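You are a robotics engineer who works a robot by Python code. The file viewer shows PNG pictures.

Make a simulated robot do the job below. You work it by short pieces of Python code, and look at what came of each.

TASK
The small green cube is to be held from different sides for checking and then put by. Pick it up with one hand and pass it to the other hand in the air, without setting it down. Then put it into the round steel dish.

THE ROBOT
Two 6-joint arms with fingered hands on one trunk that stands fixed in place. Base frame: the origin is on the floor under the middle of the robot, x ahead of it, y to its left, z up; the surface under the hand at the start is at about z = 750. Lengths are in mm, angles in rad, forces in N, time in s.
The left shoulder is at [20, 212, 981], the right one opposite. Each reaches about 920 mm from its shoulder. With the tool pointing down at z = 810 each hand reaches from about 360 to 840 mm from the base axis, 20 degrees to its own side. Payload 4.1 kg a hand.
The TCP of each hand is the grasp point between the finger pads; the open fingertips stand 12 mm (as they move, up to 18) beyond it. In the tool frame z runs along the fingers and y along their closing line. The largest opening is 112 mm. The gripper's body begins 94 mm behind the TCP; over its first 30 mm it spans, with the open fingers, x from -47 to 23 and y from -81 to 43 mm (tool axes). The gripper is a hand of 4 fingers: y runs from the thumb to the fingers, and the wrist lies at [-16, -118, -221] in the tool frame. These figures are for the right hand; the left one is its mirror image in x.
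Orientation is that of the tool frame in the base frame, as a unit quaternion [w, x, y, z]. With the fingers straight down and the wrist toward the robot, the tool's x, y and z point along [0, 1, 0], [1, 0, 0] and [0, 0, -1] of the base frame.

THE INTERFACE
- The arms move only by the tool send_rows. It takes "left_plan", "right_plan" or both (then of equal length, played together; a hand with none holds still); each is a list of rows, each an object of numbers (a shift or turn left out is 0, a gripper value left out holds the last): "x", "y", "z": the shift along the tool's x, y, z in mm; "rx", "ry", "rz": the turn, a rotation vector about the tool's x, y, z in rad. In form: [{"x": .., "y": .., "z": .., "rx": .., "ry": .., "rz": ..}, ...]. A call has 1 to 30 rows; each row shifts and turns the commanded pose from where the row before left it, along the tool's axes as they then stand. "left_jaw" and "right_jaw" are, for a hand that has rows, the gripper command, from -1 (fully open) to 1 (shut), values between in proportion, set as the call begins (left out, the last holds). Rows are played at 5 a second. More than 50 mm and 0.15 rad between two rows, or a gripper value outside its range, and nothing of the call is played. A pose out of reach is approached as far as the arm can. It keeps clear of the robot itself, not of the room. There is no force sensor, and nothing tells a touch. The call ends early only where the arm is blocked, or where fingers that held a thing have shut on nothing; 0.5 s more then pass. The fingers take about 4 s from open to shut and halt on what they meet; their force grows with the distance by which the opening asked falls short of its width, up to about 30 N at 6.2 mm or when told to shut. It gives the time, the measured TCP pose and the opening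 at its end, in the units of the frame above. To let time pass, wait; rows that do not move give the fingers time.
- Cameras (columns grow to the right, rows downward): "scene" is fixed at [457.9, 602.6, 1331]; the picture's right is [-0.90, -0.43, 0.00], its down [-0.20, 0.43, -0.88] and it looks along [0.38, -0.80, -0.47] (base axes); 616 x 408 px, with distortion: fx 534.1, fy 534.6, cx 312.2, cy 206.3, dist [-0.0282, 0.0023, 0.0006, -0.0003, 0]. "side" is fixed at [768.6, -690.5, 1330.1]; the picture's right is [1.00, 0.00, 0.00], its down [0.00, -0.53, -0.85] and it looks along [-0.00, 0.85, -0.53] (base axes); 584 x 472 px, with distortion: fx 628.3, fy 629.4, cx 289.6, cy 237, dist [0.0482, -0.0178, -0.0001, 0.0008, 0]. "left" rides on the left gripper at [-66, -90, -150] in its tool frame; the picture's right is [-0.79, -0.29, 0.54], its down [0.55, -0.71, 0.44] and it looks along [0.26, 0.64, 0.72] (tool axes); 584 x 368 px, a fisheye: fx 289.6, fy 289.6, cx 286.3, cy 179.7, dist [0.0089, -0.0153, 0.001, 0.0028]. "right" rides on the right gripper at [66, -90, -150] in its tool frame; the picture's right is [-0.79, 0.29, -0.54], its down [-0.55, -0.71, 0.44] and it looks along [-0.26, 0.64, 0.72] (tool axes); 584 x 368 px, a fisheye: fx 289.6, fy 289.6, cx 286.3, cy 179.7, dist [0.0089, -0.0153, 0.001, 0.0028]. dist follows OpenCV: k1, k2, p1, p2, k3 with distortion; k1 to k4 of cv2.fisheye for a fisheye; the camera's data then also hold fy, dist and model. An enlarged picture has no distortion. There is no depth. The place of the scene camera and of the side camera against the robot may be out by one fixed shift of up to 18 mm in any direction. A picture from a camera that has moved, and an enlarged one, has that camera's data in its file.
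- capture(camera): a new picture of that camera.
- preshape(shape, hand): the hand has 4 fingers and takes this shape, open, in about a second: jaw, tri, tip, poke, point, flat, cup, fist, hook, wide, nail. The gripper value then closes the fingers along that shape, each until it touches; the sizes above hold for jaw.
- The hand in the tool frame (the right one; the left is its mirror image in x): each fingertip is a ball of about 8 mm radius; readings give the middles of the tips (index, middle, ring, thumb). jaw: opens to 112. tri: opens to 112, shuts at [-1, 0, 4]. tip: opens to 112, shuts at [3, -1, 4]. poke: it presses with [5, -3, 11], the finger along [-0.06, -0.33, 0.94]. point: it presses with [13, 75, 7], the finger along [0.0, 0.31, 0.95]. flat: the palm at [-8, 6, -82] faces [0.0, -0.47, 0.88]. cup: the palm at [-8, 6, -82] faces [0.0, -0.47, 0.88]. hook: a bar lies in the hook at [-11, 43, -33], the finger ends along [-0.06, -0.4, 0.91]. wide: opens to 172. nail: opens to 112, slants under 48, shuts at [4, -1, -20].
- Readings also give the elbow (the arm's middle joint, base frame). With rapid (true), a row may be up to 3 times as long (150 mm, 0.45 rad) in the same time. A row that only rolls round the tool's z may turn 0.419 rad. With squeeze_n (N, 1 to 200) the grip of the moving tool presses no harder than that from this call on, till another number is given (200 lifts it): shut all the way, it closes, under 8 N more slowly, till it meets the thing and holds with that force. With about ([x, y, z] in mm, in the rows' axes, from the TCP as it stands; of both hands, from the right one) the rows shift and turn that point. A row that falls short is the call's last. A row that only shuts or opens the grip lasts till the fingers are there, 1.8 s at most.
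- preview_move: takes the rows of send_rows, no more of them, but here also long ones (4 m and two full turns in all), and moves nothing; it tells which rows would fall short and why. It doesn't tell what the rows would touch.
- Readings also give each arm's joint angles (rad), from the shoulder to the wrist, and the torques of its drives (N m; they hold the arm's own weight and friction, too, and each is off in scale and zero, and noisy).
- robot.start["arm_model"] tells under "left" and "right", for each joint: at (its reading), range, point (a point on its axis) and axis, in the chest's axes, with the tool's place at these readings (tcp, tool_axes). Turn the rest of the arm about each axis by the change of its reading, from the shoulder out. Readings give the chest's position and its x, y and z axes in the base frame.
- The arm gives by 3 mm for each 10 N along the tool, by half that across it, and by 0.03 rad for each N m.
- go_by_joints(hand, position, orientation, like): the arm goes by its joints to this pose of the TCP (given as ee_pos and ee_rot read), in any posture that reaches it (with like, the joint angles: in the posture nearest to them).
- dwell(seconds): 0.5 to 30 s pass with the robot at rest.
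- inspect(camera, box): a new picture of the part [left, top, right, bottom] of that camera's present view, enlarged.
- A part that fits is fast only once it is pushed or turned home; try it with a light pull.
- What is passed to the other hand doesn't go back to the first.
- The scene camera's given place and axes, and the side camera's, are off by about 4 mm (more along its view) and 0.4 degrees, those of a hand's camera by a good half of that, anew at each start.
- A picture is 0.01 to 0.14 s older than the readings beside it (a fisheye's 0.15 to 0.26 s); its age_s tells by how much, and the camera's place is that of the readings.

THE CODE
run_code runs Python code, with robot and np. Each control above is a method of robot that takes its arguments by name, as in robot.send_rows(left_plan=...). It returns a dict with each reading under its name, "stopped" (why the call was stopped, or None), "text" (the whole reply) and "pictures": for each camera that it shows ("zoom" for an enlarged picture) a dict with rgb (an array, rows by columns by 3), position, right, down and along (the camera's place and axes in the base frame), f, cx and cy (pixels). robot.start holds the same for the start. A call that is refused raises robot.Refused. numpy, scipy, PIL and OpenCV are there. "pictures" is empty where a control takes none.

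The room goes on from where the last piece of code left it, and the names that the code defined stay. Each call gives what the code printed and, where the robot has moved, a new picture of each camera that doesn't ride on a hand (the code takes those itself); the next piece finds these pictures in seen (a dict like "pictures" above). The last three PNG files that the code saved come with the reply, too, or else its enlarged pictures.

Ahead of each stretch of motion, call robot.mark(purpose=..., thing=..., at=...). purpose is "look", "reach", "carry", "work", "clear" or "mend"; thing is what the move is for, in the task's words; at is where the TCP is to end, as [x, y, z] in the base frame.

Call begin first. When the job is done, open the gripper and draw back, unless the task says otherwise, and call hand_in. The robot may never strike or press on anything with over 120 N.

Request:
begin()

```text
The code runs in /workdir/runs/start0.
time_s: 0.0
left_ee_pos: [529.0, 167.2, 1045.5]
left_ee_rot: [0.0, 0.707, 0.708, 0.0]
left_width: 111.6
left_shape: jaw
left_fingertips: [[-12.4, 63.8, 4.3], [11.3, 63.7, 3.0], [33.3, 63.9, 0.2], [-0.2, -63.7, 2.1]]
left_joint angles: [-0.398, 0.257, 0.0, 1.936, -0.946, 0.641, 0.976]
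left_joint torques: [-4.65, -9.56, 0.3, -9.17, -1.36, -0.59, -0.03]
left_elbow: [141.3, 284.9, 1325.7]
right_ee_pos: [592.7, -276.4, 998.6]
right_ee_rot: [-0.001, 0.707, 0.707, 0.001]
right_width: 111.5
right_shape: jaw
right_fingertips: [[12.5, 63.0, 4.3], [-10.9, 64.0, 4.3], [-33.5, 64.6, 0.3], [0.3, -63.4, 2.5]]
right_joint angles: [-0.11, 0.377, 0.0, 1.747, -0.785, 0.499, 0.595]
right_joint torques: [-6.48, -15.43, 0.09, -5.47, -1.52, -0.79, -0.11]
right_elbow: [189.4, -304.5, 1301.0]
chest position: [0.5, -0.3, 981.8]
chest axes: [[1.0, 0.0, 0.0], [0.0, 1.0, 0.0], [0.0, 0.0, 1.0]]
at 0 s; pictures: scene, side
```

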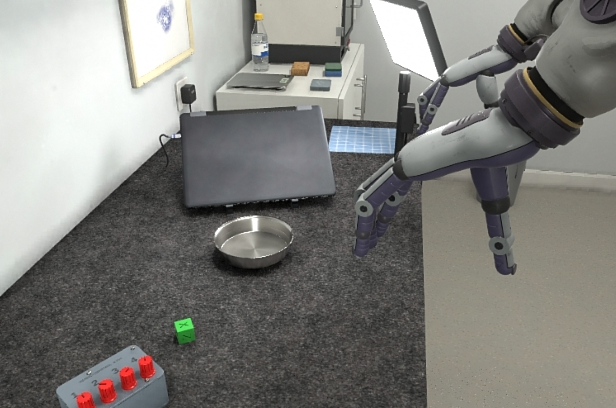

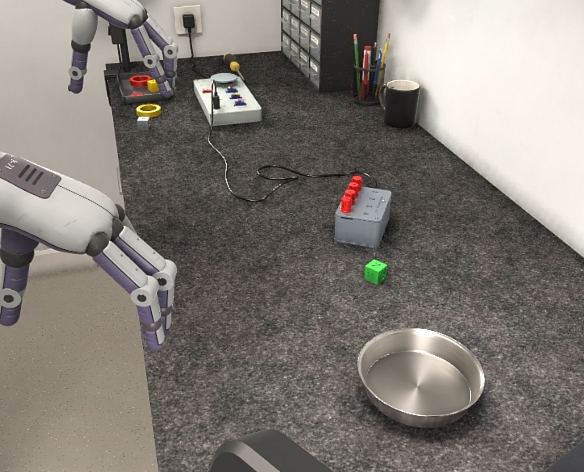

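```python
import json
print(robot.start.keys())
for k,v in robot.start.items():
    if k not in('pictures','text'): print(k, v)
for c,p in robot.start['pictures'].items():
    print(c,{k:v for k,v in p.items() if k!='rgb'})
from PIL import Image
a=robot.inspect(camera='scene',box=[150,300,220,360])
b=robot.inspect(camera='side',box=[340,240,410,300])
for r in(a,b):
    print(r['text']); p=r['pictures']['zoom']; print({k:v for k,v in p.items() if k!='rgb'},p['rgb'].shape)
```

```text
dict_keys(['stopped', 'text', 'time_s', 'left_ee_pos', 'left_ee_rot', 'left_width', 'left_shape', 'left_fingertips', 'left_joint angles', 'left_joint torques', 'left_elbow', 'right_ee_pos', 'right_ee_rot', 'right_width', 'right_shape', 'right_fingertips', 'right_joint angles', 'right_joint torques', 'right_elbow', 'chest position', 'chest axes', 'pictures', 'arm_model'])
stopped None
time_s 0.0
left_ee_pos [529.0, 167.2, 1045.5]
left_ee_rot [0.0, 0.707, 0.708, 0.0]
left_width 111.6
left_shape jaw
left_fingertips [[-12.4, 63.8, 4.3], [11.3, 63.7, 3.0], [33.3, 63.9, 0.2], [-0.2, -63.7, 2.1]]
left_joint angles [-0.398, 0.257, 0.0, 1.936, -0.946, 0.641, 0.976]
left_joint torques [-4.65, -9.56, 0.3, -9.17, -1.36, -0.59, -0.03]
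left_elbow [141.3, 284.9, 1325.7]
right_ee_pos [592.7, -276.4, 998.6]
right_ee_rot [-0.001, 0.707, 0.707, 0.001]
right_width 111.5
right_shape jaw
right_fingertips [[12.5, 63.0, 4.3], [-10.9, 64.0, 4.3], [-33.5, 64.6, 0.3], [0.3, -63.4, 2.5]]
right_joint angles [-0.11, 0.377, 0.0, 1.747, -0.785, 0.499, 0.595]
right_joint torques [-6.48, -15.43, 0.09, -5.47, -1.52, -0.79, -0.11]
right_elbow [189.4, -304.5, 1301.0]
chest position [0.5, -0.3, 981.8]
chest axes [[1.0, 0.0, 0.0], [0.0, 1.0, 0.0], [0.0, 0.0, 1.0]]
arm_model {'left': {'at': [-0.39794, 0.25587, 0.0, 1.93557, -0.94632, 0.64071, 0.97512], 'range': [[-2.25147, 2.25147], [-1.46608, 2.05949], [0.0, 0.0], [0.03491, 2.56563], [-2.86234, 2.86234], [-2.00713, 2.00713], [-3.00197, 3.00197]], 'point': [[20.0, 156.6, -151.4], [20.0, 211.9, 0.0], [46.0, 238.7, 105.2], [139.2, 285.2, 346.8], [226.1, 243.1, 338.0], [410.7, 183.5, 285.5], [452.8, 183.5, 229.6]], 'axis': [[0.0, 0.3429, 0.9394], [0.3876, 0.866, -0.3161], [0.0, 0.0, 0.0], [0.3876, 0.866, -0.3161], [-0.7499, 0.4956, 0.4382], [0.6616, 0.5609, 0.4978], [-0.6017, 0.0009, 0.7987]], 'slides': [False, False, False, False, False, False, False], 'tcp': [528.8, 166.8, 64.1], 'tool_axes': [[0.0007, 1.0, -0.0006], [1.0, -0.0007, -0.0001], [-0.0001, -0.0006, -1.0]]}, 'right': {'at': [-0.11083, 0.37751, 0.0, 1.7476, -0.78487, 0.49969, 0.59533], 'range': [[-2.25147, 2.25147], [-1.46608, 2.05949], [0.0, 0.0], [0.03491, 2.56563], [-2.86234, 2.86234], [-2.00713, 2.00713], [-3.00197, 3.00197]], 'point': [[20.0, -156.6, -151.4], [20.0, -211.9, 0.0], [60.9, -243.2, 99.1], [189.9, -308.2, 318.9], [284.8, -292.7, 307.2], [474.2, -293.2, 240.0], [516.4, -293.2, 184.1]], 'axis': [[0.0, 0.3429, -0.9394], [-0.1105, 0.9336, 0.3408], [0.0, 0.0, 0.0], [-0.1105, 0.9336, 0.3408], [0.8451, 0.2688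, -0.4622], [-0.4479, 0.8279, -0.3375], [0.6019, 0.0, -0.7986]], 'slides': [False, False, False, False, False, False, False], 'tcp': [592.4, -276.7, 18.7], 'tool_axes': [[-0.0001, 1.0, 0.0], [1.0, 0.0001, 0.0], [0.0, 0.0, -1.0]]}}
scene {'position': array([ 457.9,  602.6, 1331. ]), 'right': array([-0.9039, -0.4278,  0.    ]), 'down': array([-0.203 ,  0.429 , -0.8802]), 'along': array([ 0.3765, -0.7956, -0.4746]), 'f': 534.1, 'cx': 312.2, 'cy': 206.3, 'fy': 534.6, 'dist': array([-0.0282,  0.0023,  0.0006, -0.0003,  0.    ]), 'model': 'radial', 'age_s': 0.083}
right {'position': array([ 502.8, -210.8, 1150.3]), 'right': array([ 0.2868, -0.7922,  0.5386]), 'down': array([-0.7099, -0.5534, -0.4357]), 'along': array([ 0.6433, -0.2574, -0.721 ]), 'f': 289.6, 'cx': 286.3, 'cy': 179.7, 'fy': 289.6, 'dist': array([ 0.0089, -0.0153,  0.001 ,  0.0028]), 'model': 'fisheye', 'age_s': 0.228}
left {'position': array([ 438.5,  100. , 1196. ]), 'right': array([-0.286 , -0.7934, -0.5373]), 'down': array([-0.7104,  0.5518, -0.4368]), 'along': array([ 0.643 ,  0.2569, -0.7215]), 'f': 289.6, 'cx': 286.3, 'cy': 179.7, 'fy': 289.6, 'dist': array([ 0.0089, -0.0153,  0.001 ,  0.0028]), 'model': 'fisheye', 'age_s': 0.233}
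side {'position': array([ 768.6, -690.5, 1330.1]), 'right': array([1.e+00, 4.e-04, 0.e+00]), 'down': array([ 2.000e-04, -5.252e-01, -8.510e-01]), 'along': array([-4.000e-04,  8.510e-01, -5.252e-01]), 'f': 628.3, 'cx': 289.6, 'cy': 237.0, 'fy': 629.4, 'dist': array([ 0.0482, -0.0178, -0.0001,  0.0008,  0.    ]), 'model': 'radial', 'age_s': 0.081}
6.79 times; it has an f, cx and cy of its own
{'position': array([ 457.9,  602.6, 1331. ]), 'right': array([-0.9039, -0.4278,  0.    ]), 'down': array([-0.203 ,  0.429 , -0.8802]), 'along': array([ 0.3765, -0.7956, -0.4746]), 'f': 3625.1, 'cx': 1173.9, 'cy': -636.1, 'age_s': 0.083} (411, 616, 3)
7.93 times; it has an f, cx and cy of its own
{'position': array([ 768.6, -690.5, 1330.1]), 'right': array([1.e+00, 4.e-04, 0.e+00]), 'down': array([ 2.000e-04, -5.252e-01, -8.510e-01]), 'along': array([-4.000e-04,  8.510e-01, -5.252e-01]), 'f': 4984.7, 'cx': -384.4, 'cy': -23.7, 'age_s': 0.081} (475, 584, 3)
at 0 s; pictures: 002_zoom.png, 003_zoom.png
```

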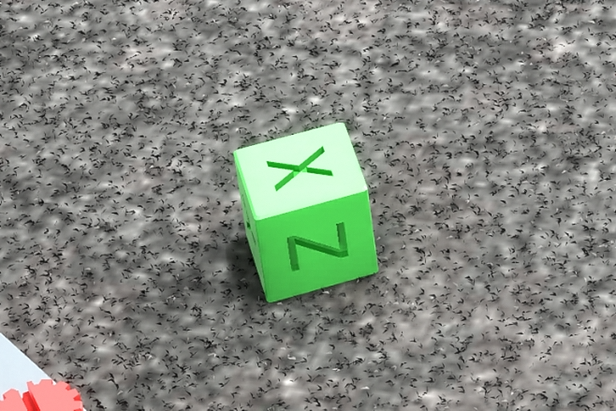

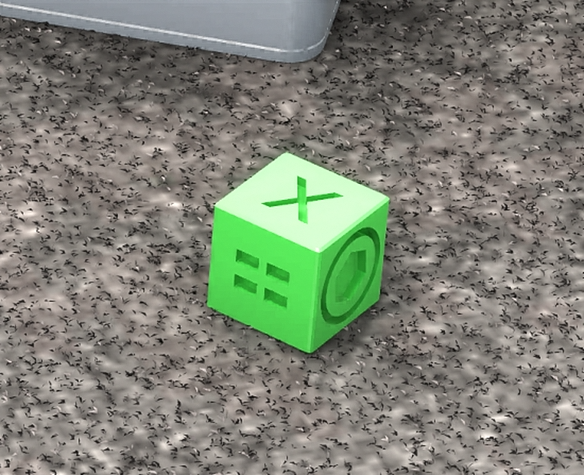

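```python
import cv2
from scipy.spatial.transform import Rotation as Rot
from scipy.optimize import least_squares
np.set_printoptions(precision=2,suppress=True,linewidth=150)
def ray(p,u,v):
    K=np.array([[p['f'],0,p['cx']],[0,p.get('fy',p['f']),p['cy']],[0,0,1.]])
    pt=np.array([[[u,v]]],float)
    if p.get('model')=='fisheye': n=cv2.fisheye.undistortPoints(pt,K,np.array(p['dist'],float))[0,0]
    elif 'dist' in p: n=cv2.undistortPoints(pt,K,np.array(p['dist'],float))[0,0]
    else: n=np.array([(u-p['cx'])/p['f'],(v-p['cy'])/p['f']])
    d=n[0]*np.array(p['right'])+n[1]*np.array(p['down'])+np.array(p['along'])
    return np.array(p['position'],float),d/np.linalg.norm(d)
def proj(p,X):
    X=np.atleast_2d(np.array(X,float))-p['position']
    c=np.stack([X@p['right'],X@p['down'],X@p['along']],1)
    K=np.array([[p['f'],0,p['cx']],[0,p.get('fy',p['f']),p['cy']],[0,0,1.]])
    if p.get('model')=='fisheye': return cv2.fisheye.projectPoints(c[None],np.zeros(3),np.zeros(3),K,np.array(p['dist'],float))[0][0]
    return cv2.projectPoints(c,np.zeros(3),np.zeros(3),K,np.array(p.get('dist',np.zeros(5)),float))[0][:,0]
def tri(rs):
    A=np.zeros((3,3));b=np.zeros(3)
    for o,d in rs:
        M=np.eye(3)-np.outer(d,d);A+=M;b+=M@o
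    X=np.linalg.solve(A,b)
    return X,[np.linalg.norm(np.cross(X-o,d)) for o,d in rs]
def onz(p,u,v,z):
    o,d=ray(p,u,v);return o+d*(z-o[2])/d[2]
za=a['pictures']['zoom'];zb=b['pictures']['zoom']
print(tri([ray(za,300,169),ray(zb,302,201)]))
for z in(775,):
    print([onz(za,*q,z) for q in[(233,151),(344,122),(367,190),(254,220)]])
    print([onz(zb,*q,z) for q in[(215,205),(287,152),(390,197),(319,252)]])
print([onz(za,*q,750) for q in[(268,302),(378,272)]],[onz(zb,*q,750) for q in[(207,306),(310,353),(380,297)]])
c=robot.inspect(camera='scene',box=[200,200,310,280])
d=robot.inspect(camera='side',box=[345,315,495,440])
zc=c['pictures']['zoom'];zd=d['pictures']['zoom']
L0=robot.capture(camera='left')['pictures']['left'];R0=robot.capture(camera='right')['pictures']['right']
Image.fromarray(zc['rgb']).save('c.png');Image.fromarray(zd['rgb']).save('d.png')
Image.fromarray(np.vstack([L0['rgb'],R0['rgb']])).save('h.png')
```

```text
(array([904.14, 114.84, 783.06]), [np.float64(2.349021392555524), np.float64(2.349021392555439)])
[array([931.48, 108.65, 775.  ]), array([914.55,  89.42, 775.  ]), array([895.53, 106.36, 775.  ]), array([912.44, 125.41, 775.  ])]
[array([886.51, 123.05, 775.  ]), array([902.88, 141.9 , 775.  ]), array([921.42, 125.87, 775.  ]), array([905.1 , 106.85, 775.  ])]
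[array([912.73, 124.75, 750.  ]), array([895.97, 105.92, 750.  ])] [array([886.57, 123.86, 750.  ]), array([905.3 , 107.91, 750.  ]), array([921.6 , 126.98, 750.  ])]
at 0 s; pictures: c.png, d.png, h.png
```

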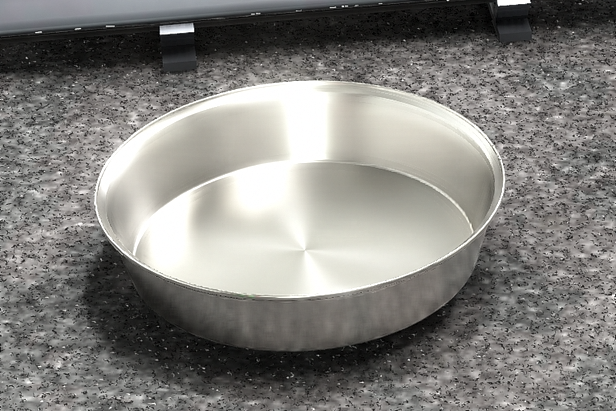

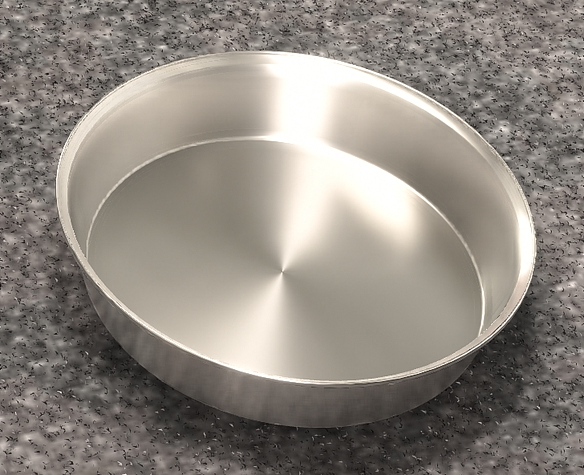

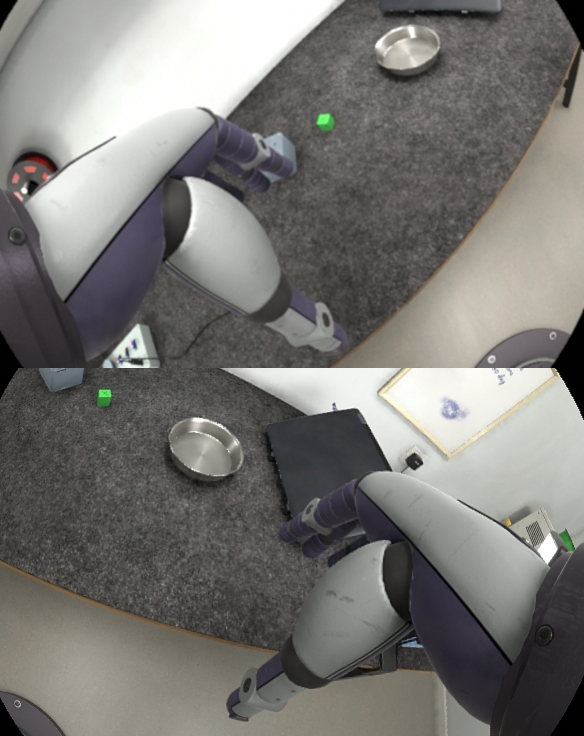

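```python
print('dish',tri([ray(zc,305,249),ray(zd,282,271)]))
e=robot.inspect(camera='left',box=[295,102,355,142]);f=robot.inspect(camera='right',box=[75,10,135,50])
g=robot.inspect(camera='left',box=[360,15,455,85]);h=robot.inspect(camera='right',box=[155,42,255,120])
ze,zf,zg,zh=[r['pictures']['zoom'] for r in(e,f,g,h)]
for p in(ze,zf,zg,zh): print({k:v for k,v in p.items() if k!='rgb'},p['rgb'].shape)
Image.fromarray(ze['rgb']).save('c.png');Image.fromarray(zf['rgb']).save('d.png')
Image.fromarray(np.vstack([zg['rgb'],zh['rgb']])).save('h.png')
```

```text
dish (array([ 925.63, -130.65,  772.48]), [np.float64(2.087376127240341), np.float64(2.0873761272401117)])
{'position': array([ 438.5,  100. , 1196. ]), 'right': array([-0.29, -0.79, -0.54]), 'down': array([-0.71,  0.55, -0.44]), 'along': array([ 0.64,  0.26, -0.72]), 'f': 2178.6, 'cx': -11.0, 'cy': 739.9, 'age_s': 0.233} (584, 584, 3)
{'position': array([ 502.8, -210.8, 1150.3]), 'right': array([ 0.29, -0.79,  0.54]), 'down': array([-0.71, -0.55, -0.44]), 'along': array([ 0.64, -0.26, -0.72]), 'f': 1332.2, 'cx': 1414.5, 'cy': 1215.8, 'age_s': 0.228} (584, 584, 3)
{'position': array([ 438.5,  100. , 1196. ]), 'right': array([-0.29, -0.79, -0.54]), 'down': array([-0.71,  0.55, -0.44]), 'along': array([ 0.64,  0.26, -0.72]), 'f': 1196.9, 'cx': -323.2, 'cy': 942.4, 'age_s': 0.233} (584, 584, 3)
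{'position': array([ 502.8, -210.8, 1150.3]), 'right': array([ 0.29, -0.79,  0.54]), 'down': array([-0.71, -0.55, -0.44]), 'along': array([ 0.64, -0.26, -0.72]), 'f': 1384.9, 'cx': 736.1, 'cy': 823.1, 'age_s': 0.228} (584, 584, 3)
at 0 s; pictures: c.png, d.png, h.png
```

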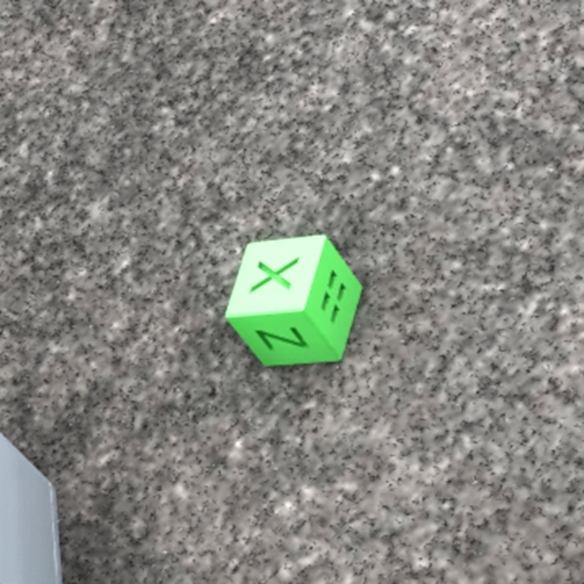

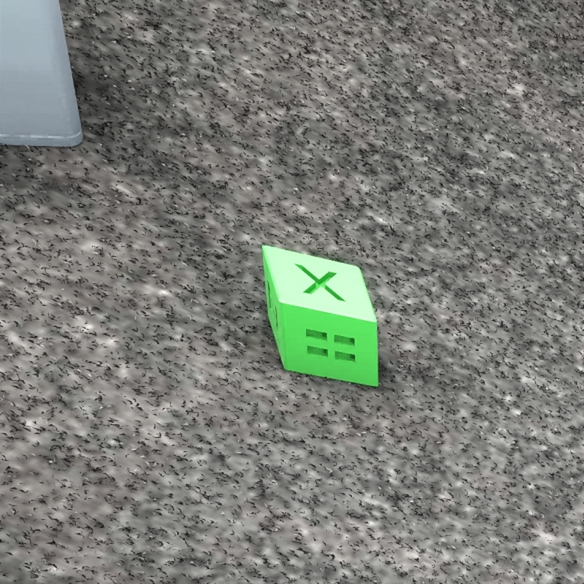

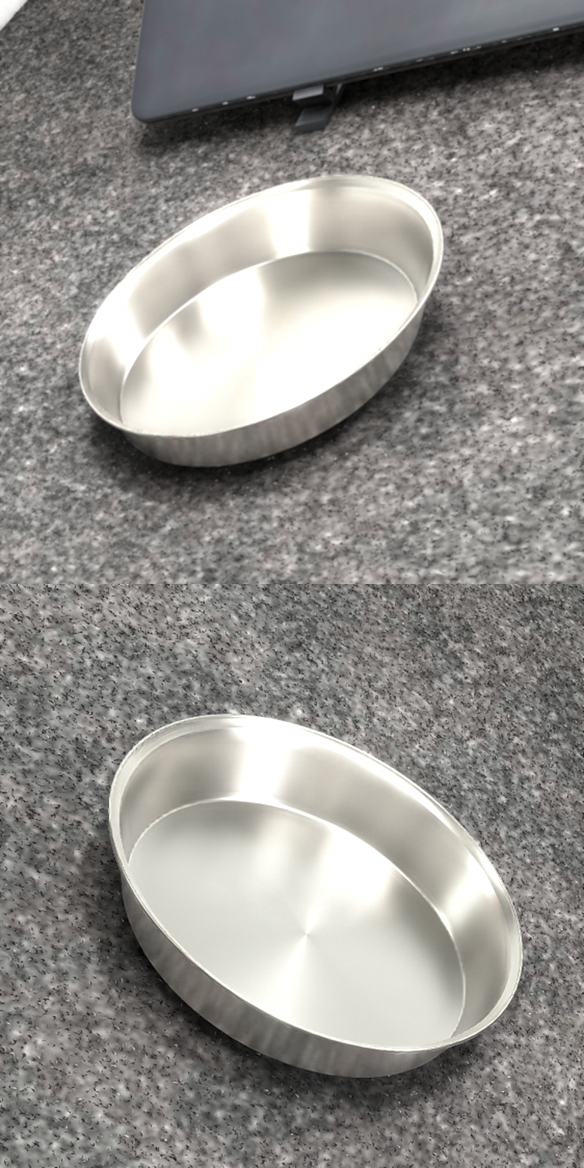

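```python
print(tri([ray(ze,275,274),ray(zf,320,283)]))
print(tri([ray(ze,275,274),ray(zf,320,283),ray(za,300,169),ray(zb,302,201)]))
for z in(765,770,775,780,785):
    print(z,onz(ze,275,274,z),onz(zf,320,283,z),onz(za,300,169,z),onz(zb,302,201,z))
for z in(750,755,760,765,770):
    print(z,onz(zh,307,934-584,z),onz(zc,305,249,z),onz(zd,282,271,z))
print([onz(ze,*q,775) for q in[(247,241),(326,235),(305,310),(226,317)]])
print([onz(zf,*q,775) for q in[(262,245),(359,266),(377,322),(280,303)]])
```

```text
(array([885.8 , 120.51, 785.14]), [np.float64(1.2815355912268833), np.float64(1.281535591226932)])
(array([898.61, 121.14, 780.23]), [np.float64(6.364575719334422), np.float64(7.3906896289722495), np.float64(9.192405901355515), np.float64(5.051492948829126)])
765 [905.75 121.43 765.  ] [908.89 139.72 765.  ] [921.89  98.17 765.  ] [906.29 139.14 765.  ]
770 [900.33 121.18 770.  ] [903.62 135.17 770.  ] [917.79 102.62 770.  ] [905.07 131.8  770.  ]
775 [894.9  120.94 775.  ] [898.35 130.62 775.  ] [913.69 107.08 775.  ] [903.85 124.46 775.  ]
780 [889.48 120.69 780.  ] [893.08 126.07 780.  ] [909.6  111.54 780.  ] [902.63 117.12 780.  ]
785 [884.06 120.44 785.  ] [887.81 121.53 785.  ] [905.5  115.99 785.  ] [901.41 109.78 785.  ]
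750 [ 934.47 -114.87  750.  ] [ 947.16 -160.99  750.  ] [ 929.81 -109.53  750.  ]
755 [ 929.07 -116.07  755.  ] [ 942.95 -154.42  755.  ] [ 928.42 -114.53  755.  ]
760 [ 923.68 -117.27  760.  ] [ 938.74 -147.85  760.  ] [ 927.03 -119.54  760.  ]
765 [ 918.29 -118.47  765.  ] [ 934.53 -141.28  765.  ] [ 925.64 -124.55  765.  ]
770 [ 912.9  -119.66  770.  ] [ 930.32 -134.7   770.  ] [ 924.25 -129.56  770.  ]
[array([912.78, 122.48, 775.  ]), array([895.42, 103.76, 775.  ]), array([876.3 , 119.44, 775.  ]), array([892.58, 138.44, 775.  ])]
[array([896.69, 148.  , 775.  ]), array([916.25, 132.09, 775.  ]), array([899.38, 112.6 , 775.  ]), array([879.95, 128.42, 775.  ])]
at 0 s; pictures: none, as the robot has not moved
```

```python
base={'scene':robot.start['pictures']['scene'],'side':robot.start['pictures']['side'],'left':L0,'right':R0}
def zoom_at(cam,p,X,half):
    X=np.array(X,float)
    uv=proj(p,[X+[sx*half,sy*half,0] for sx in(-1,1) for sy in(-1,1)])
    H,W=p['rgb'].shape[:2]
    l,t=uv.min(0);r,b_=uv.max(0)
    c=proj(p,X)[0]
    if not(8<c[0]<W-8 and 8<c[1]<H-8): return None
    return robot.inspect(camera=cam,box=[int(max(0,l)),int(max(0,t)),int(min(W,r+1)),int(min(H,b_+1))])['pictures']['zoom']
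def rect(p,X,half,res=0.5):
    g=np.arange(-half,half+1e-6,res);xx,yy=np.meshgrid(g,g)
    P=np.stack([xx+X[0],yy+X[1],0*xx+X[2]],-1).reshape(-1,3)
    uv=proj(p,P).reshape(len(g),len(g),2).astype(np.float32)
    im=cv2.cvtColor(p['rgb'],cv2.COLOR_RGB2GRAY).astype(np.float32)
    im=cv2.GaussianBlur(im,(0,0),1.0)
    o=cv2.remap(im,uv[...,0],uv[...,1],cv2.INTER_LINEAR,borderMode=cv2.BORDER_REPLICATE)
    return cv2.GaussianBlur(o,(0,0),1.5)-cv2.GaussianBlur(o,(0,0),10)
pts=[(700,-200),(700,-50),(700,100),(800,-220),(800,-50),(800,100),(930,20),(1050,0),(1060,-150),(1000,110),(720,200)]
obs=[]
for i,(x,y) in enumerate(pts):
    X=np.array([x,y,755.])
    zs={c:zoom_at(c,p,X,55) for c,p in base.items()}
    zs={c:z for c,z in zs.items() if z is not None}
    ref='left' if 'left' in zs else 'right'
    T=rect(zs[ref],X,22)
    o={ref:(zs[ref],proj(zs[ref],X)[0])}
    s=''
    for c,z in zs.items():
        if c==ref: continue
        I=rect(z,X,66)
        m=cv2.matchTemplate(I,T,cv2.TM_CCOEFF_NORMED);_,mx,_,loc=cv2.minMaxLoc(m)
        off=np.array(loc)*0.5-44
        s+=f' {c} {mx:.2f} {off}'
        if mx>0.5:o[c]=(z,proj(z,X+[off[0],off[1],0])[0])
    print((x,y),ref,s);obs.append(o)
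Image.fromarray(np.zeros((8,8,3),np.uint8)).save('c.png')
```

```text
(700, -200) left  scene 0.90 [ 14.  -14.5] side 0.30 [11.  -2.5] right 0.95 [1.  3.5]
(700, -50) left  scene 0.92 [ 15.  -11.5] side 0.94 [11.5 -3. ] right 0.96 [1.5 3.5]
(700, 100) left  scene 0.92 [15.5 -8. ] side 0.90 [12.  -2.5] right 0.95 [2.  4.5]
(800, -220) left  scene 0.92 [ 16. -16.] side 0.75 [11.  -3.5] right 0.95 [1. 4.]
(800, -50) left  scene 0.92 [ 17.  -12.5] side 0.93 [12.  -3.5] right 0.96 [2. 4.]
(800, 100) left  scene 0.91 [18. -9.] side 0.92 [12.5 -2.5] right 0.93 [2.5 4.5]
(930, 20) left  scene 0.90 [ 20.5 -12.5] side 0.65 [12.5 -3.5] right 0.94 [3.  4.5]
(1050, 0) left  scene 0.90 [ 23.  -13.5] side 0.92 [12. -4.] right 0.95 [4. 5.]
(1060, -150) left  scene 0.53 [ 22.5 -17.5] side 0.56 [11. -4.] right 0.62 [ 2.5 44. ]
(1000, 110) left  scene 0.90 [ 22.5 -10.5] side 0.91 [13.  -3.5] right 0.94 [4.5 5.5]
(720, 200) left  side 0.92 [13.  -1.5] right 0.96 [2.5 5.5]
at 0 s; pictures: c.png
```

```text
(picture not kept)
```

```python
obs[8]={k:v for k,v in obs[8].items() if k!='right'}
cams=['scene','side','left','right']
def corr(p,dv):
    # dv: shift & rotation in the camera's own axes
    B=np.stack([p['right'],p['down'],p['along']],1)
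    B2=B@Rot.from_rotvec(dv[3:]).as_matrix()
    q=dict(p);q['position']=p['position']+B@dv[:3];q['right'],q['down'],q['along']=B2.T
    return q
def cube_pts(cx,cy,zt,yaw,s):
    u=np.array([np.cos(yaw),np.sin(yaw),0]);v=np.array([-u[1],u[0],0]);c0=np.array([cx,cy,zt])
    D={}
    for n,(i,j) in dict(E=(1,-1),N=(1,1),W=(-1,1),S=(-1,-1)).items():
        D[n+'b']=c0+s/2*(i*u+j*v);D[n+'t']=D[n+'b']+[0,0,s]
    return D
cobs=[('scene',za,dict(Et=(233,151),St=(344,122),Wt=(367,190),Nt=(254,220),Nb=(268,302),Wb=(378,272))),
('side',zb,dict(Wt=(215,205),Nt=(287,152),Et=(390,197),St=(319,252),Wb=(207,306),Sb=(310,353),Eb=(380,297))),
('left',ze,dict(Et=(247,241),St=(326,235),Wt=(305,310),Nt=(226,317),Nb=(267,366),Wb=(341,360),Sb=(362,288))),
('right',zf,dict(Nt=(262,245),Et=(359,266),St=(377,322),Wt=(280,303),Wb=(285,369),Sb=(378,387)))]
def res(x):
    dv={c:x[6*i:6*i+6] for i,c in enumerate(cams)};sh=x[24:27];zt=x[27];cb=x[28:32];P=x[32:].reshape(-1,2)
    r=[]
    for c in cams:
        p=base[c];B=np.stack([p['right'],p['down'],p['along']],1)
        if c in('scene','side'): r+=list((dv[c][:3]-B.T@sh)/np.array([3,3,5]))+list(dv[c][3:]/0.005)
        else: r+=list(dv[c][:3]/np.array([1.7,1.7,3]))+list(dv[c][3:]/0.003)
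    r+=list(sh/9)+[(zt-750)/10]
    for o,pt in zip(obs,P):
        for c,(z,uv) in o.items():
            r+=list((proj(corr(z,dv[c]),[pt[0],pt[1],zt])[0]-uv)/z['f']/0.0005)
    D=cube_pts(cb[0],cb[1],zt,cb[2],cb[3])
    for c,z,dd in cobs:
        for n,uv in dd.items(): r+=list((proj(corr(z,dv[c]),D[n])[0]-uv)/z['f']/0.001)
    return np.array(r)
x0=np.r_[np.zeros(27),755,890,120,0.85,25,np.array(pts).ravel()].astype(float)
S=least_squares(res,x0,loss='soft_l1',x_scale='jac')
x=S.x;sd=np.sqrt(np.diag(np.linalg.inv(S.jac.T@S.jac)))
np.set_printoptions(precision=3)
print(S.cost,x[:24].reshape(4,6),x[24:32],sd[24:32],np.degrees(x[30]))
DV={c:x[6*i:6*i+6] for i,c in enumerate(cams)};ZT=x[27]
Zc,Zd,Zh,Zg=corr(zc,DV['scene']),corr(zd,DV['side']),corr(zh,DV['right']),corr(zg,DV['left'])
print(tri([ray(Zc,305,249),ray(Zd,282,271),ray(Zh,307,350)]))
rim=[(Zc,[(95,200),(505,178),(310,80),(290,300),(150,269),(450,252)]),(Zd,[(56,190),(536,245),(265,51),(340,386),(130,322),(480,346)])]
def rr(q): return [np.linalg.norm(onz(p,*uv,q[2])[:2]-q[:2])-q[3] for p,l in rim for uv in l]
q=least_squares(rr,[915,-120,790,75]);print(q.x,q.fun)
print([np.linalg.norm(onz(Zd,*uv,ZT+3)[:2]-q.x[:2]) for uv in[(88,245),(250,137),(483,300)]])
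Sd=corr(base['side'],DV['side']);Sc=corr(base['scene'],DV['scene'])
print('box',[onz(Sd,*uv,ZT) for uv in[(335,241),(376,248),(389,218)]], 'edge',onz(Sd,159,470,ZT),onz(Sd,120,180,ZT))
print('laptop',[onz(Sc,*uv,ZT) for uv in[(230,213),(295,208),(186,215),(335,204)]])
```

```text
11.074571406155325 [[  7.666   8.86   -1.542  -0.006  -0.001  -0.005]
 [-10.505  -0.404   4.016  -0.001   0.     -0.002]
 [ -1.002  -0.107   0.306  -0.002  -0.002   0.004]
 [  0.385   0.748   1.203  -0.005   0.001  -0.002]] [ -9.914   3.52   -3.838 751.419 892.881 123.415   0.862  24.567] [3.27  3.581 3.75  2.804 2.944 2.048 0.009 0.191] 49.411861903425006
(array([ 915.494, -121.718,  763.72 ]), [np.float64(0.15127938982804173), np.float64(0.0754632762409956), np.float64(0.21616978296917783)])
[ 915.501 -121.895  792.826   75.06 ] [-0.337 -0.274  0.558  1.751 -0.423 -1.555 -0.427 -0.207  0.193 -0.053  1.119 -0.346]
[np.float64(63.73868022427826), np.float64(74.39271317971972), np.float64(65.63349332742153)]
box [array([836.331, 233.729, 751.419]), array([904.518, 211.657, 751.419]), array([940.063, 313.409, 751.419])] edge [ 616.417 -234.735  751.419] [412.133 465.663 751.419]
laptop [array([1046.505, -236.126,  751.419]), array([ 929.076, -318.169,  751.419]), array([1127.605, -187.017,  751.419]), array([ 856.488, -374.117,  751.419])]
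at 0 s; pictures: none, as the robot has not moved
```

```python
CUBE=np.array([x[28],x[29],ZT+12.4]);YAW=x[30]
print('floor r',[np.linalg.norm(onz(Zd,*uv,763.7)[:2]-q.x[:2]) for uv in[(88,245),(250,137),(483,300)]])
AM=robot.start['arm_model'];CH=np.array([0,0,981.])
def fk(h,qq,full=False):
    m=AM[h];R=np.eye(3);t=np.zeros(3);P=[]
    for i in range(7):
        p=np.array(m['point'][i]);P.append(R@p+t+CH)
        ax=np.array(m['axis'][i])
        if not ax.any(): continue
        Ri=Rot.from_rotvec(ax/np.linalg.norm(ax)*(qq[i]-m['at'][i])).as_matrix()
        t=t+R@(p-Ri@p);R=R@Ri
    o=(R@np.array(m['tcp'])+t+CH,R@np.array(m['tool_axes']).T)
    return o+(np.array(P),) if full else o
IDX=[0,1,3,4,5,6]
def ik(h,p,R,q0):
    rg=np.array(AM[h]['range'])[IDX].copy();rg[2,0]=0.40
    def f(v):
        qq=np.zeros(7);qq[IDX]=v;pp,RR=fk(h,qq)
        return np.r_[pp-p,200*Rot.from_matrix(R.T@RR).as_rotvec()]
    s=least_squares(f,np.clip(np.array(q0)[IDX],rg[:,0]+1e-3,rg[:,1]-1e-3),bounds=(rg[:,0],rg[:,1]))
    qq=np.zeros(7);qq[IDX]=s.x
    return qq,np.linalg.norm(s.fun)
def pose(r,h):
    w=r[h+'_ee_rot'];return np.array(r[h+'_ee_pos'],float),Rot.from_quat([w[1],w[2],w[3],w[0]]).as_matrix()
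def row(A,B):
    d=A[1].T@(B[0]-A[0]);rv=Rot.from_matrix(A[1].T@B[1]).as_rotvec()
    return dict(zip(['x','y','z','rx','ry','rz'],map(float,np.r_[d,rv])))
def unit(v): v=np.array(v,float);return v/np.linalg.norm(v)
def azel(az,el): az,el=np.radians([az,el]);return np.array([np.cos(el)*np.cos(az),np.cos(el)*np.sin(az),np.sin(el)])
def frame(a,b):
    a=unit(a);b=unit(b-a*(a@b));return np.stack([a,b,np.cross(a,b)],1)
dL=unit([-8,41,1]);cL=np.array([-4,0,7.])
def graspR(az,el,phi,d=dL,side=1):
    dw=azel(az,el);F=frame(dw,np.array([0,0,-1.]));lat=unit(np.cross([0,0,1],dw))*side
    zw=F[:,1]*np.cos(np.radians(phi))+lat*np.sin(np.radians(phi))
    return frame(dw,zw)@frame(d,np.array([0,0,1.])).T
cur=robot.start
SHL=np.array([20,211.9,981]);SHR=np.array([20,-211.9,981])
for az,el,phi in[(-46,3,55),(-48,4,55),(-48,4,60),(-50,5,55),(-52,6,55),(-55,8,55)]:
    R=graspR(az,el,phi);p=CUBE+[0,0,2]-R@cL
    W=p+R@[16,-118,-221]
    qq,er=ik('left',p,R,cur['left_joint angles'])
    print((az,el,phi),'wrist d',np.linalg.norm(W-SHL).round(1),'cam',p+R@[-66,-90,-150],qq,round(er,2))
    print('   ',robot.preview_move(left_plan=[row(pose(cur,'left'),(p,R))])['text'])
i1=robot.inspect(camera='scene',box=[340,20,616,290]);i2=robot.inspect(camera='side',box=[0,140,200,360]);i3=robot.inspect(camera='side',box=[50,0,200,110])
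```

```text
floor r [np.float64(62.789554902776565), np.float64(64.01783768113405), np.float64(63.17779002680685)]
(-46, 3, 55) wrist d 666.1 cam [712.713  62.581 786.598] [-0.055  1.619  0.     0.488 -2.422  0.31   1.154] 0.0
    every row is in reach
left fingertips at the last pose, as now bent (base frame): [[935.0, 76.0, 774.0], [942.0, 88.0, 793.0], [945.0, 99.0, 813.0], [843.0, 162.0, 757.0]]
(-48, 4, 55) wrist d 662.4 cam [710.465  69.166 785.174] [-0.03   1.588  0.     0.527 -2.617  0.281  1.336] 0.0
    every row is in reach
left fingertips at the last pose, as now bent (base frame): [[934.0, 75.0, 776.0], [940.0, 87.0, 794.0], [943.0, 98.0, 814.0], [845.0, 164.0, 756.0]]
(-48, 4, 60) wrist d 659.7 cam [710.035  67.364 770.137] [-0.027  1.601  0.     0.54  -2.752  0.366  1.414] 0.0
    every row is in reach
left fingertips at the last pose, as now bent (base frame): [[933.0, 74.0, 775.0], [938.0, 85.0, 795.0], [940.0, 95.0, 816.0], [845.0, 164.0, 755.0]]
(-50, 5, 55) wrist d 659.2 cam [708.474  75.815 783.744] [-0.007  1.571  0.     0.528 -2.808  0.242  1.514] 0.0
    every row is in reach
left fingertips at the last pose, as now bent (base frame): [[932.0, 73.0, 777.0], [939.0, 86.0, 795.0], [942.0, 97.0, 815.0], [846.0, 166.0, 755.0]]
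(-52, 6, 55) wrist d 656.5 cam [706.74   82.516 782.309] [ 0.002  1.591  0.     0.462 -2.862  0.181  1.563] 4.66
    left hand would fall short: row 1 (row 1: joint 4 at its end (1 is at the shoulder); short by 32.0 mm and 0.087 rad; another posture of the arm reaches the last pose)
left fingertips at the last pose, as now bent (base frame): [[930.0, 72.0, 778.0], [937.0, 84.0, 796.0], [941.0, 96.0, 816.0], [848.0, 167.0, 754.0]]
(-55, 8, 55) wrist d 653.1 cam [704.554  92.744 779.425] [-0.123  1.534  0.     0.4    0.788 -0.108 -2.043] 5.4
    left hand would fall short: row 1 (row 1: joint 4 at its end (1 is at the shoulder); short by 92.0 mm and 0.244 rad; no clear posture reaches the last pose from here)
left fingertips at the last pose, as now bent (base frame): [[927.0, 71.0, 780.0], [934.0, 83.0, 798.0], [938.0, 95.0, 818.0], [851.0, 169.0, 751.0]]
at 0 s; pictures: scene, side, 061_zoom.png, 062_zoom.png, 063_zoom.png
```

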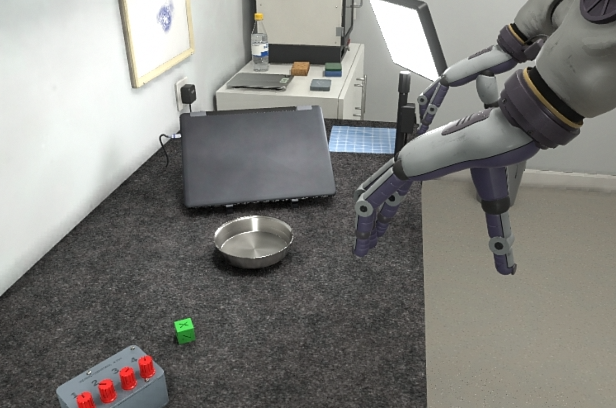

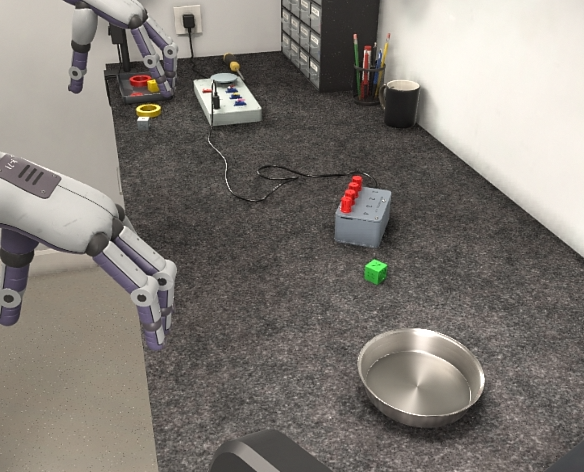

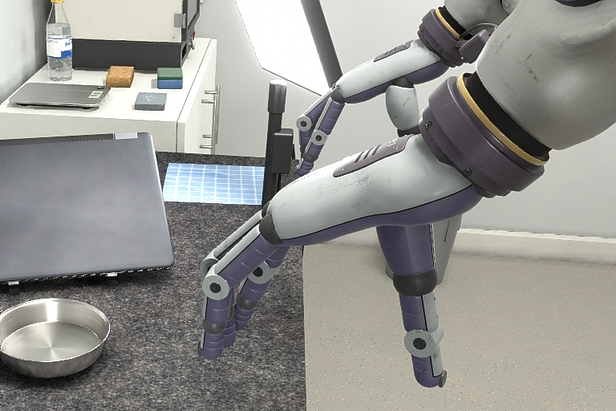

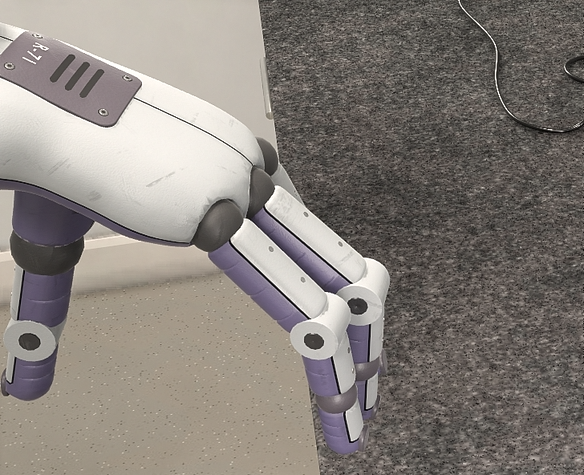

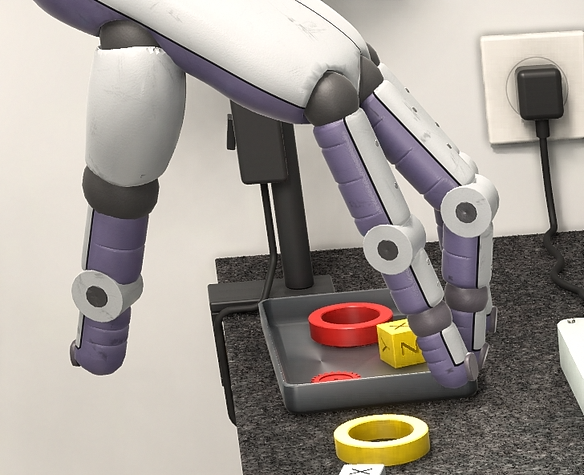

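```python
print(proj(Sc,[R0['position'],L0['position']]),proj(Sd,[R0['position'],L0['position']]))
out=[]
n=azel(np.degrees(YAW)-90,0)
for az in range(-54,-39,2):
  for el in range(0,17,2):
    for phi in range(25,66,1):
        R=graspR(az,el,phi);p=CUBE+[0,0,2]-R@cL;W=p+R@[16,-118,-221];dd=np.linalg.norm(W-SHL)
        if dd<=666:
            mis=np.degrees(np.arccos(azel(az,el)@n))
            out.append((az,el,phi,round(mis,1),round(dd,1),round((p+R@[-66,-90,-150])[2],1)));break
for o in out:
    if o[3]<15:
        R=graspR(*o[:3]);p=CUBE+[0,0,2]-R@cL
        print(*o,*ik('left',p,R,cur['left_joint angles']))
i1=robot.inspect(camera='scene',box=[470,0,590,90])
```

```text
[[525.47   57.213]
 [573.729  86.729]] [[-35.479 110.063]
 [ 14.818 -23.661]]
-54 0 52 13.4 665.6 799.8 [-0.018  1.578  0.     0.487 -2.456  0.107  1.114] 1.0451230908677469e-11
-54 2 50 13.6 665.6 802.9 [-0.006  1.579  0.     0.464 -2.495  0.066  1.192] 5.948355701575447e-13
-54 4 48 14.0 665.6 805.9 [ 0.006  1.587  0.     0.427 -2.539  0.017  1.275] 2.1742254758134068e-13
-54 6 46 14.7 665.7 808.7 [ 0.011  1.596  0.     0.4   -2.485 -0.02   1.263] 1.0764515943145574
-52 0 53 11.4 665.8 796.8 [-0.031  1.583  0.     0.501 -2.422  0.168  1.09 ] 2.8179732907710856e-13
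-52 2 51 11.6 665.4 799.9 [-0.019  1.578  0.     0.492 -2.47   0.132  1.177] 5.539721108015905e-13
-52 4 49 12.1 665.0 803.0 [-0.007  1.578  0.     0.47  -2.529  0.09   1.274] 2.611395322861076e-13
-52 6 47 12.9 664.8 805.9 [ 0.007  1.585  0.     0.429 -2.603  0.037  1.385] 3.286040177808937e-11
-52 8 45 13.9 664.6 808.6 [ 0.013  1.593  0.     0.4   -2.575 -0.002  1.399] 1.7371512761224288
-50 0 55 9.4 665.5 790.8 [-0.042  1.595  0.     0.505 -2.44   0.235  1.105] 5.104111700138709e-13
-50 2 52 9.6 665.7 797.0 [-0.034  1.586  0.     0.503 -2.424  0.193  1.141] 1.5792194321477573e-13
-50 4 50 10.2 665.0 800.0 [-0.021  1.578  0.     0.498 -2.485  0.158  1.24 ] 4.741287888460288e-13
-50 6 47 11.1 665.6 805.9 [-0.011  1.577  0.     0.478 -2.475  0.106  1.28 ] 5.714409009360134e-12
-50 8 45 12.3 665.1 808.6 [ 0.005  1.581  0.     0.442 -2.561  0.054  1.402] 8.679405796934637e-12
-50 10 43 13.7 664.8 811.2 [ 0.015  1.591  0.     0.4   -2.593  0.004  1.472] 1.26734359613121
-48 0 58 7.4 665.3 781.8 [-0.053  1.618  0.     0.495 -2.47   0.31   1.119] 4.038326298441508e-13
-48 2 54 7.7 665.8 791.0 [-0.047  1.601  0.     0.501 -2.423  0.261  1.138] 3.521821866798747e-13
-48 4 51 8.4 665.7 797.1 [-0.037  1.588  0.     0.505 -2.428  0.219  1.194] 2.2962186844665045e-13
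-48 6 48 9.5 665.7 803.0 [-0.025  1.579  0.     0.499 -2.435  0.172  1.251] 5.431276209200217e-13
-48 8 45 10.9 665.9 808.6 [-0.013  1.576  0.     0.482 -2.443  0.118  1.306] 1.2457655270811775e-13
-48 10 43 12.4 665.2 811.2 [ 0.004  1.579  0.     0.448 -2.544  0.066  1.442] 3.9047193970115655e-13
-48 12 40 14.1 665.9 816.3 [ 0.016  1.593  0.     0.4   -2.518 -0.001  1.463] 0.38914479135757113
-46 0 63 5.4 665.7 766.7 [-0.062  1.67   0.     0.443 -2.517  0.395  1.123] 6.746396303052426e-13
-46 2 58 5.8 665.6 779.0 [-0.058  1.633  0.     0.481 -2.472  0.347  1.159] 5.69940715197194e-13
-46 4 54 6.7 665.4 788.2 [-0.049  1.608  0.     0.501 -2.455  0.3    1.207] 1.3004361483876706e-13
-46 6 50 8.1 665.5 797.1 [-0.039  1.591  0.     0.507 -2.434  0.245  1.248] 2.6557808378666226e-13
-46 8 47 9.6 665.1 802.9 [-0.026  1.578  0.     0.506 -2.465  0.198  1.327] 1.4417487801702436e-11
-46 10 44 11.4 665.0 808.4 [-0.011  1.573  0.     0.49  -2.504  0.142  1.412] 3.562823490693427e-12
-46 12 41 13.1 665.1 813.6 [ 0.006  1.577  0.     0.452 -2.551  0.074  1.504] 2.0441237965409562e-12
-44 4 59 5.3 665.9 773.2 [-0.063  1.659  0.     0.454 -2.489  0.394  1.2  ] 3.7894400197036107e-13
-44 6 53 6.9 665.8 788.3 [-0.054  1.617  0.     0.494 -2.438  0.326  1.238] 1.8762083043772632e-13
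-44 8 49 8.7 665.4 797.1 [-0.041  1.593  0.     0.51  -2.442  0.272  1.304] 1.8441278528374783e-13
-44 10 45 10.6 665.4 805.5 [-0.027  1.578  0.     0.508 -2.445  0.209  1.365] 6.43287087212231e-13
-44 12 41 12.5 665.9 813.6 [-0.011  1.573  0.     0.488 -2.44   0.136  1.416] 2.902127444918097e-13
-44 14 38 14.4 665.8 818.4 [ 0.007  1.577  0.     0.45  -2.498  0.067  1.516] 4.826386215402517e-13
-42 8 53 8.1 665.9 785.3 [-0.058  1.63   0.     0.485 -2.45   0.366  1.287] 6.173412779285809e-13
-42 10 47 10.1 665.8 799.8 [-0.044  1.594  0.     0.508 -2.416  0.283  1.335] 3.5002192018559695e-13
-42 12 43 12.1 665.3 808.0 [-0.027  1.577  0.     0.512 -2.441  0.219  1.416] 5.358824272874789e-13
-42 14 39 14.1 665.5 815.7 [-0.008  1.57   0.     0.491 -2.466  0.144  1.496] 3.2815271272924232e-12
-40 12 45 12.0 665.9 802.4 [-0.045  1.594  0.     0.51  -2.403  0.295  1.379] 4.580443005407774e-13
-40 14 40 14.0 665.8 813.0 [-0.025  1.574  0.     0.511 -2.411  0.212  1.452] 5.378261509820421e-13
at 0 s; pictures: 065_zoom.png
```

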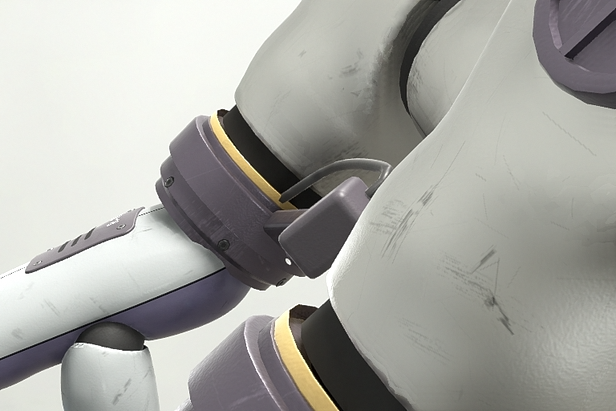

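```python
from scipy.optimize import minimize
def margin(h,p,R,q0,dirn=np.array([1.,0,0])):
    rg=np.array(AM[h]['range'])[IDX].copy();rg[:,0]+=0.05;rg[:,1]-=0.05
    def con(v):
        qq=np.zeros(7);qq[IDX]=v[:6];pp,RR=fk(h,qq)
        return np.r_[(pp-p-dirn*v[6]*100)/200,Rot.from_matrix(R.T@RR).as_rotvec()]
    s=minimize(lambda v:-v[6],np.r_[np.array(q0)[IDX],0],constraints={'type':'eq','fun':con},bounds=list(map(tuple,rg))+[(-2,2)],method='SLSQP')
    return s.x[6]*100,s.x[:6]
for c_ in[(-48,6,48),(-48,6,51),(-48,6,54),(-46,8,47),(-46,8,50),(-46,8,52),(-44,10,48),(-44,10,50),(-42,12,46),(-42,12,48),(-50,4,53),(-48,8,49),(-46,10,47),(-40,14,44)]:
    R=graspR(*c_);p=CUBE+[0,0,2]-R@cL
    qq,er=ik('left',p,R,cur['left_joint angles'])
    print(c_,(p+R@[-66,-90,-150])[2].round(1),qq,round(er,2),*margin('left',p,R,qq))
print('case B')
for c_ in[(49,0,53),(49,0,57),(49,8,47),(49,8,50),(49,12,43),(49,12,46),(45,12,44),(42,12,44),(42,15,40),(45,15,40),(45,18,36)]:
    R=graspR(*c_,side=-1);p=CUBE+[0,0,2]-R@cL
    qq,er=ik('left',p,R,cur['left_joint angles'])
    print(c_,(p+R@[31,6,-30])-[0,0,11],qq,round(er,2),*margin('left',p,R,qq))
```

```text
(-48, 6, 48) 803.0 [-0.025  1.579  0.     0.499 -2.435  0.172  1.251] 0.0 4.675629285532316 [-0.062  1.676  0.332 -1.957  0.156  0.783]
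(-48, 6, 51) 794.2 [-0.02   1.576  0.     0.517 -2.605  0.217  1.385] 0.0 6.0820855910211105 [-0.049  1.698  0.301 -2.157  0.166  0.943]
(-48, 6, 54) 785.3 [-0.018  1.577  0.     0.534 -2.712  0.272  1.458] 0.0 6.885019678136498 [-0.037  1.711  0.284 -2.351  0.185  1.098]
(-46, 8, 47) 802.9 [-0.026  1.578  0.     0.506 -2.465  0.198  1.327] 0.0 4.844426383936727 [-0.058  1.681  0.326 -2.023  0.171  0.893]
(-46, 8, 50) 794.2 [-0.023  1.577  0.     0.525 -2.599  0.249  1.428] 0.0 5.981704511830648 [-0.048  1.698  0.304 -2.207  0.188  1.038]
(-46, 8, 52) 788.3 [-0.023  1.579  0.     0.536 -2.66   0.285  1.467] 0.0 6.452888052294113 [-0.042  1.707  0.295 -2.32   0.205  1.125]
(-44, 10, 48) 797.0 [-0.026  1.578  0.     0.527 -2.566  0.261  1.453] 0.0 5.688209837356046 [-0.05   1.695  0.31  -2.197  0.203  1.085]
(-44, 10, 50) 791.2 [-0.026  1.581  0.     0.537 -2.621  0.298  1.486] 0.0 6.1100032892680955 [-0.045  1.703  0.303 -2.298  0.222  1.162]
(-42, 12, 46) 799.6 [-0.027  1.577  0.     0.53  -2.546  0.274  1.489] 0.0 5.545934776086246 [-0.05   1.693  0.315 -2.194  0.215  1.138]
(-42, 12, 48) 793.9 [-0.029  1.581  0.     0.539 -2.593  0.311  1.516] 0.0 5.889900732499606 [-0.047  1.701  0.309 -2.285  0.237  1.205]
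(-50, 4, 53) 791.1 [-0.015  1.575  0.     0.514 -2.663  0.203  1.383] 0.0 6.613249460636434 [-0.045  1.703  0.29  -2.173  0.148  0.9  ]
(-48, 8, 49) 797.1 [-0.006  1.569  0.     0.505 -2.69   0.18   1.507] 0.0 6.834671586022025 [-0.04   1.7    0.285 -2.144  0.131  0.97 ]
(-46, 10, 47) 799.8 [-0.008  1.568  0.     0.512 -2.654  0.195  1.529] 0.0 6.601298950099219 [-0.041  1.696  0.292 -2.146  0.145  1.029]
(-40, 14, 44) 802.1 [-0.028  1.576  0.     0.535 -2.537  0.286  1.536] 0.0 5.566248480884125 [-0.05   1.691  0.317 -2.198  0.226  1.197]
case B
(49, 0, 53) [853.359 155.52  748.716] [-0.027  1.486  0.     0.727 -1.853  0.323  2.91 ] 0.0 7.790130566918144 [-0.07   1.605  0.459 -1.395  0.351  2.449]
(49, 0, 57) [853.774 155.159 745.181] [ 0.027  1.489  0.     0.4    2.238 -0.27  -1.209] 10.59 -1.0374344973786944 [ 0.042  1.641  0.093  2.567 -0.395 -1.564]
(49, 8, 47) [853.167 155.847 753.839] [-0.061  1.514  0.     0.694 -1.88   0.451  2.812] 0.0 6.730391410267467 [-0.089  1.631  0.436 -1.568  0.453  2.482]
(49, 8, 50) [853.494 156.057 751.184] [-0.084  1.652  0.     0.4   -1.554  0.429  2.489] 10.03 11.579424539414537 [-0.068  1.644  0.425 -1.652  0.403  2.583]
(49, 12, 43) [852.781 155.293 757.23 ] [-0.09   1.557  0.     0.617 -1.81   0.527  2.67 ] 0.0 3.3498402504054154 [-0.107  1.641  0.431 -1.623  0.526  2.465]
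(49, 12, 46) [853.088 155.765 754.607] [-0.059  1.519  0.     0.713 -2.009  0.498  2.89 ] 0.0 8.632722569094181 [-0.086  1.652  0.422 -1.696  0.477  2.554]
(45, 12, 44) [855.204 158.173 756.356] [-0.049  1.509  0.     0.706 -1.98   0.441  2.798] 0.0 8.105093543038683 [-0.08   1.637  0.428 -1.634  0.431  2.435]
(42, 12, 44) [857.075 160.097 756.356] [-0.027  1.495  0.     0.719 -2.039  0.381  2.816] 0.0 9.352849874866962 [-0.065  1.63   0.43  -1.616  0.373  2.384]
(42, 15, 40) [856.505 159.234 759.693] [-0.056  1.52   0.     0.68  -1.959  0.454  2.685] 0.0 6.706042453206022 [-0.084  1.637  0.426 -1.655  0.444  2.363]
(45, 15, 40) [854.68  157.281 759.693] [-0.079  1.547  0.     0.637 -1.882  0.511  2.644] 0.0 4.41582001445553 [-0.099  1.643  0.427 -1.662  0.504  2.405]
(45, 18, 36) [854.088 155.971 762.894] [-0.119  1.651  0.     0.425 -1.693  0.58   2.379] 0.17 -0.21082624629335522 [-0.119  1.651  0.425 -1.693  0.58   2.379]
at 0 s; pictures: none, as the robot has not moved
```

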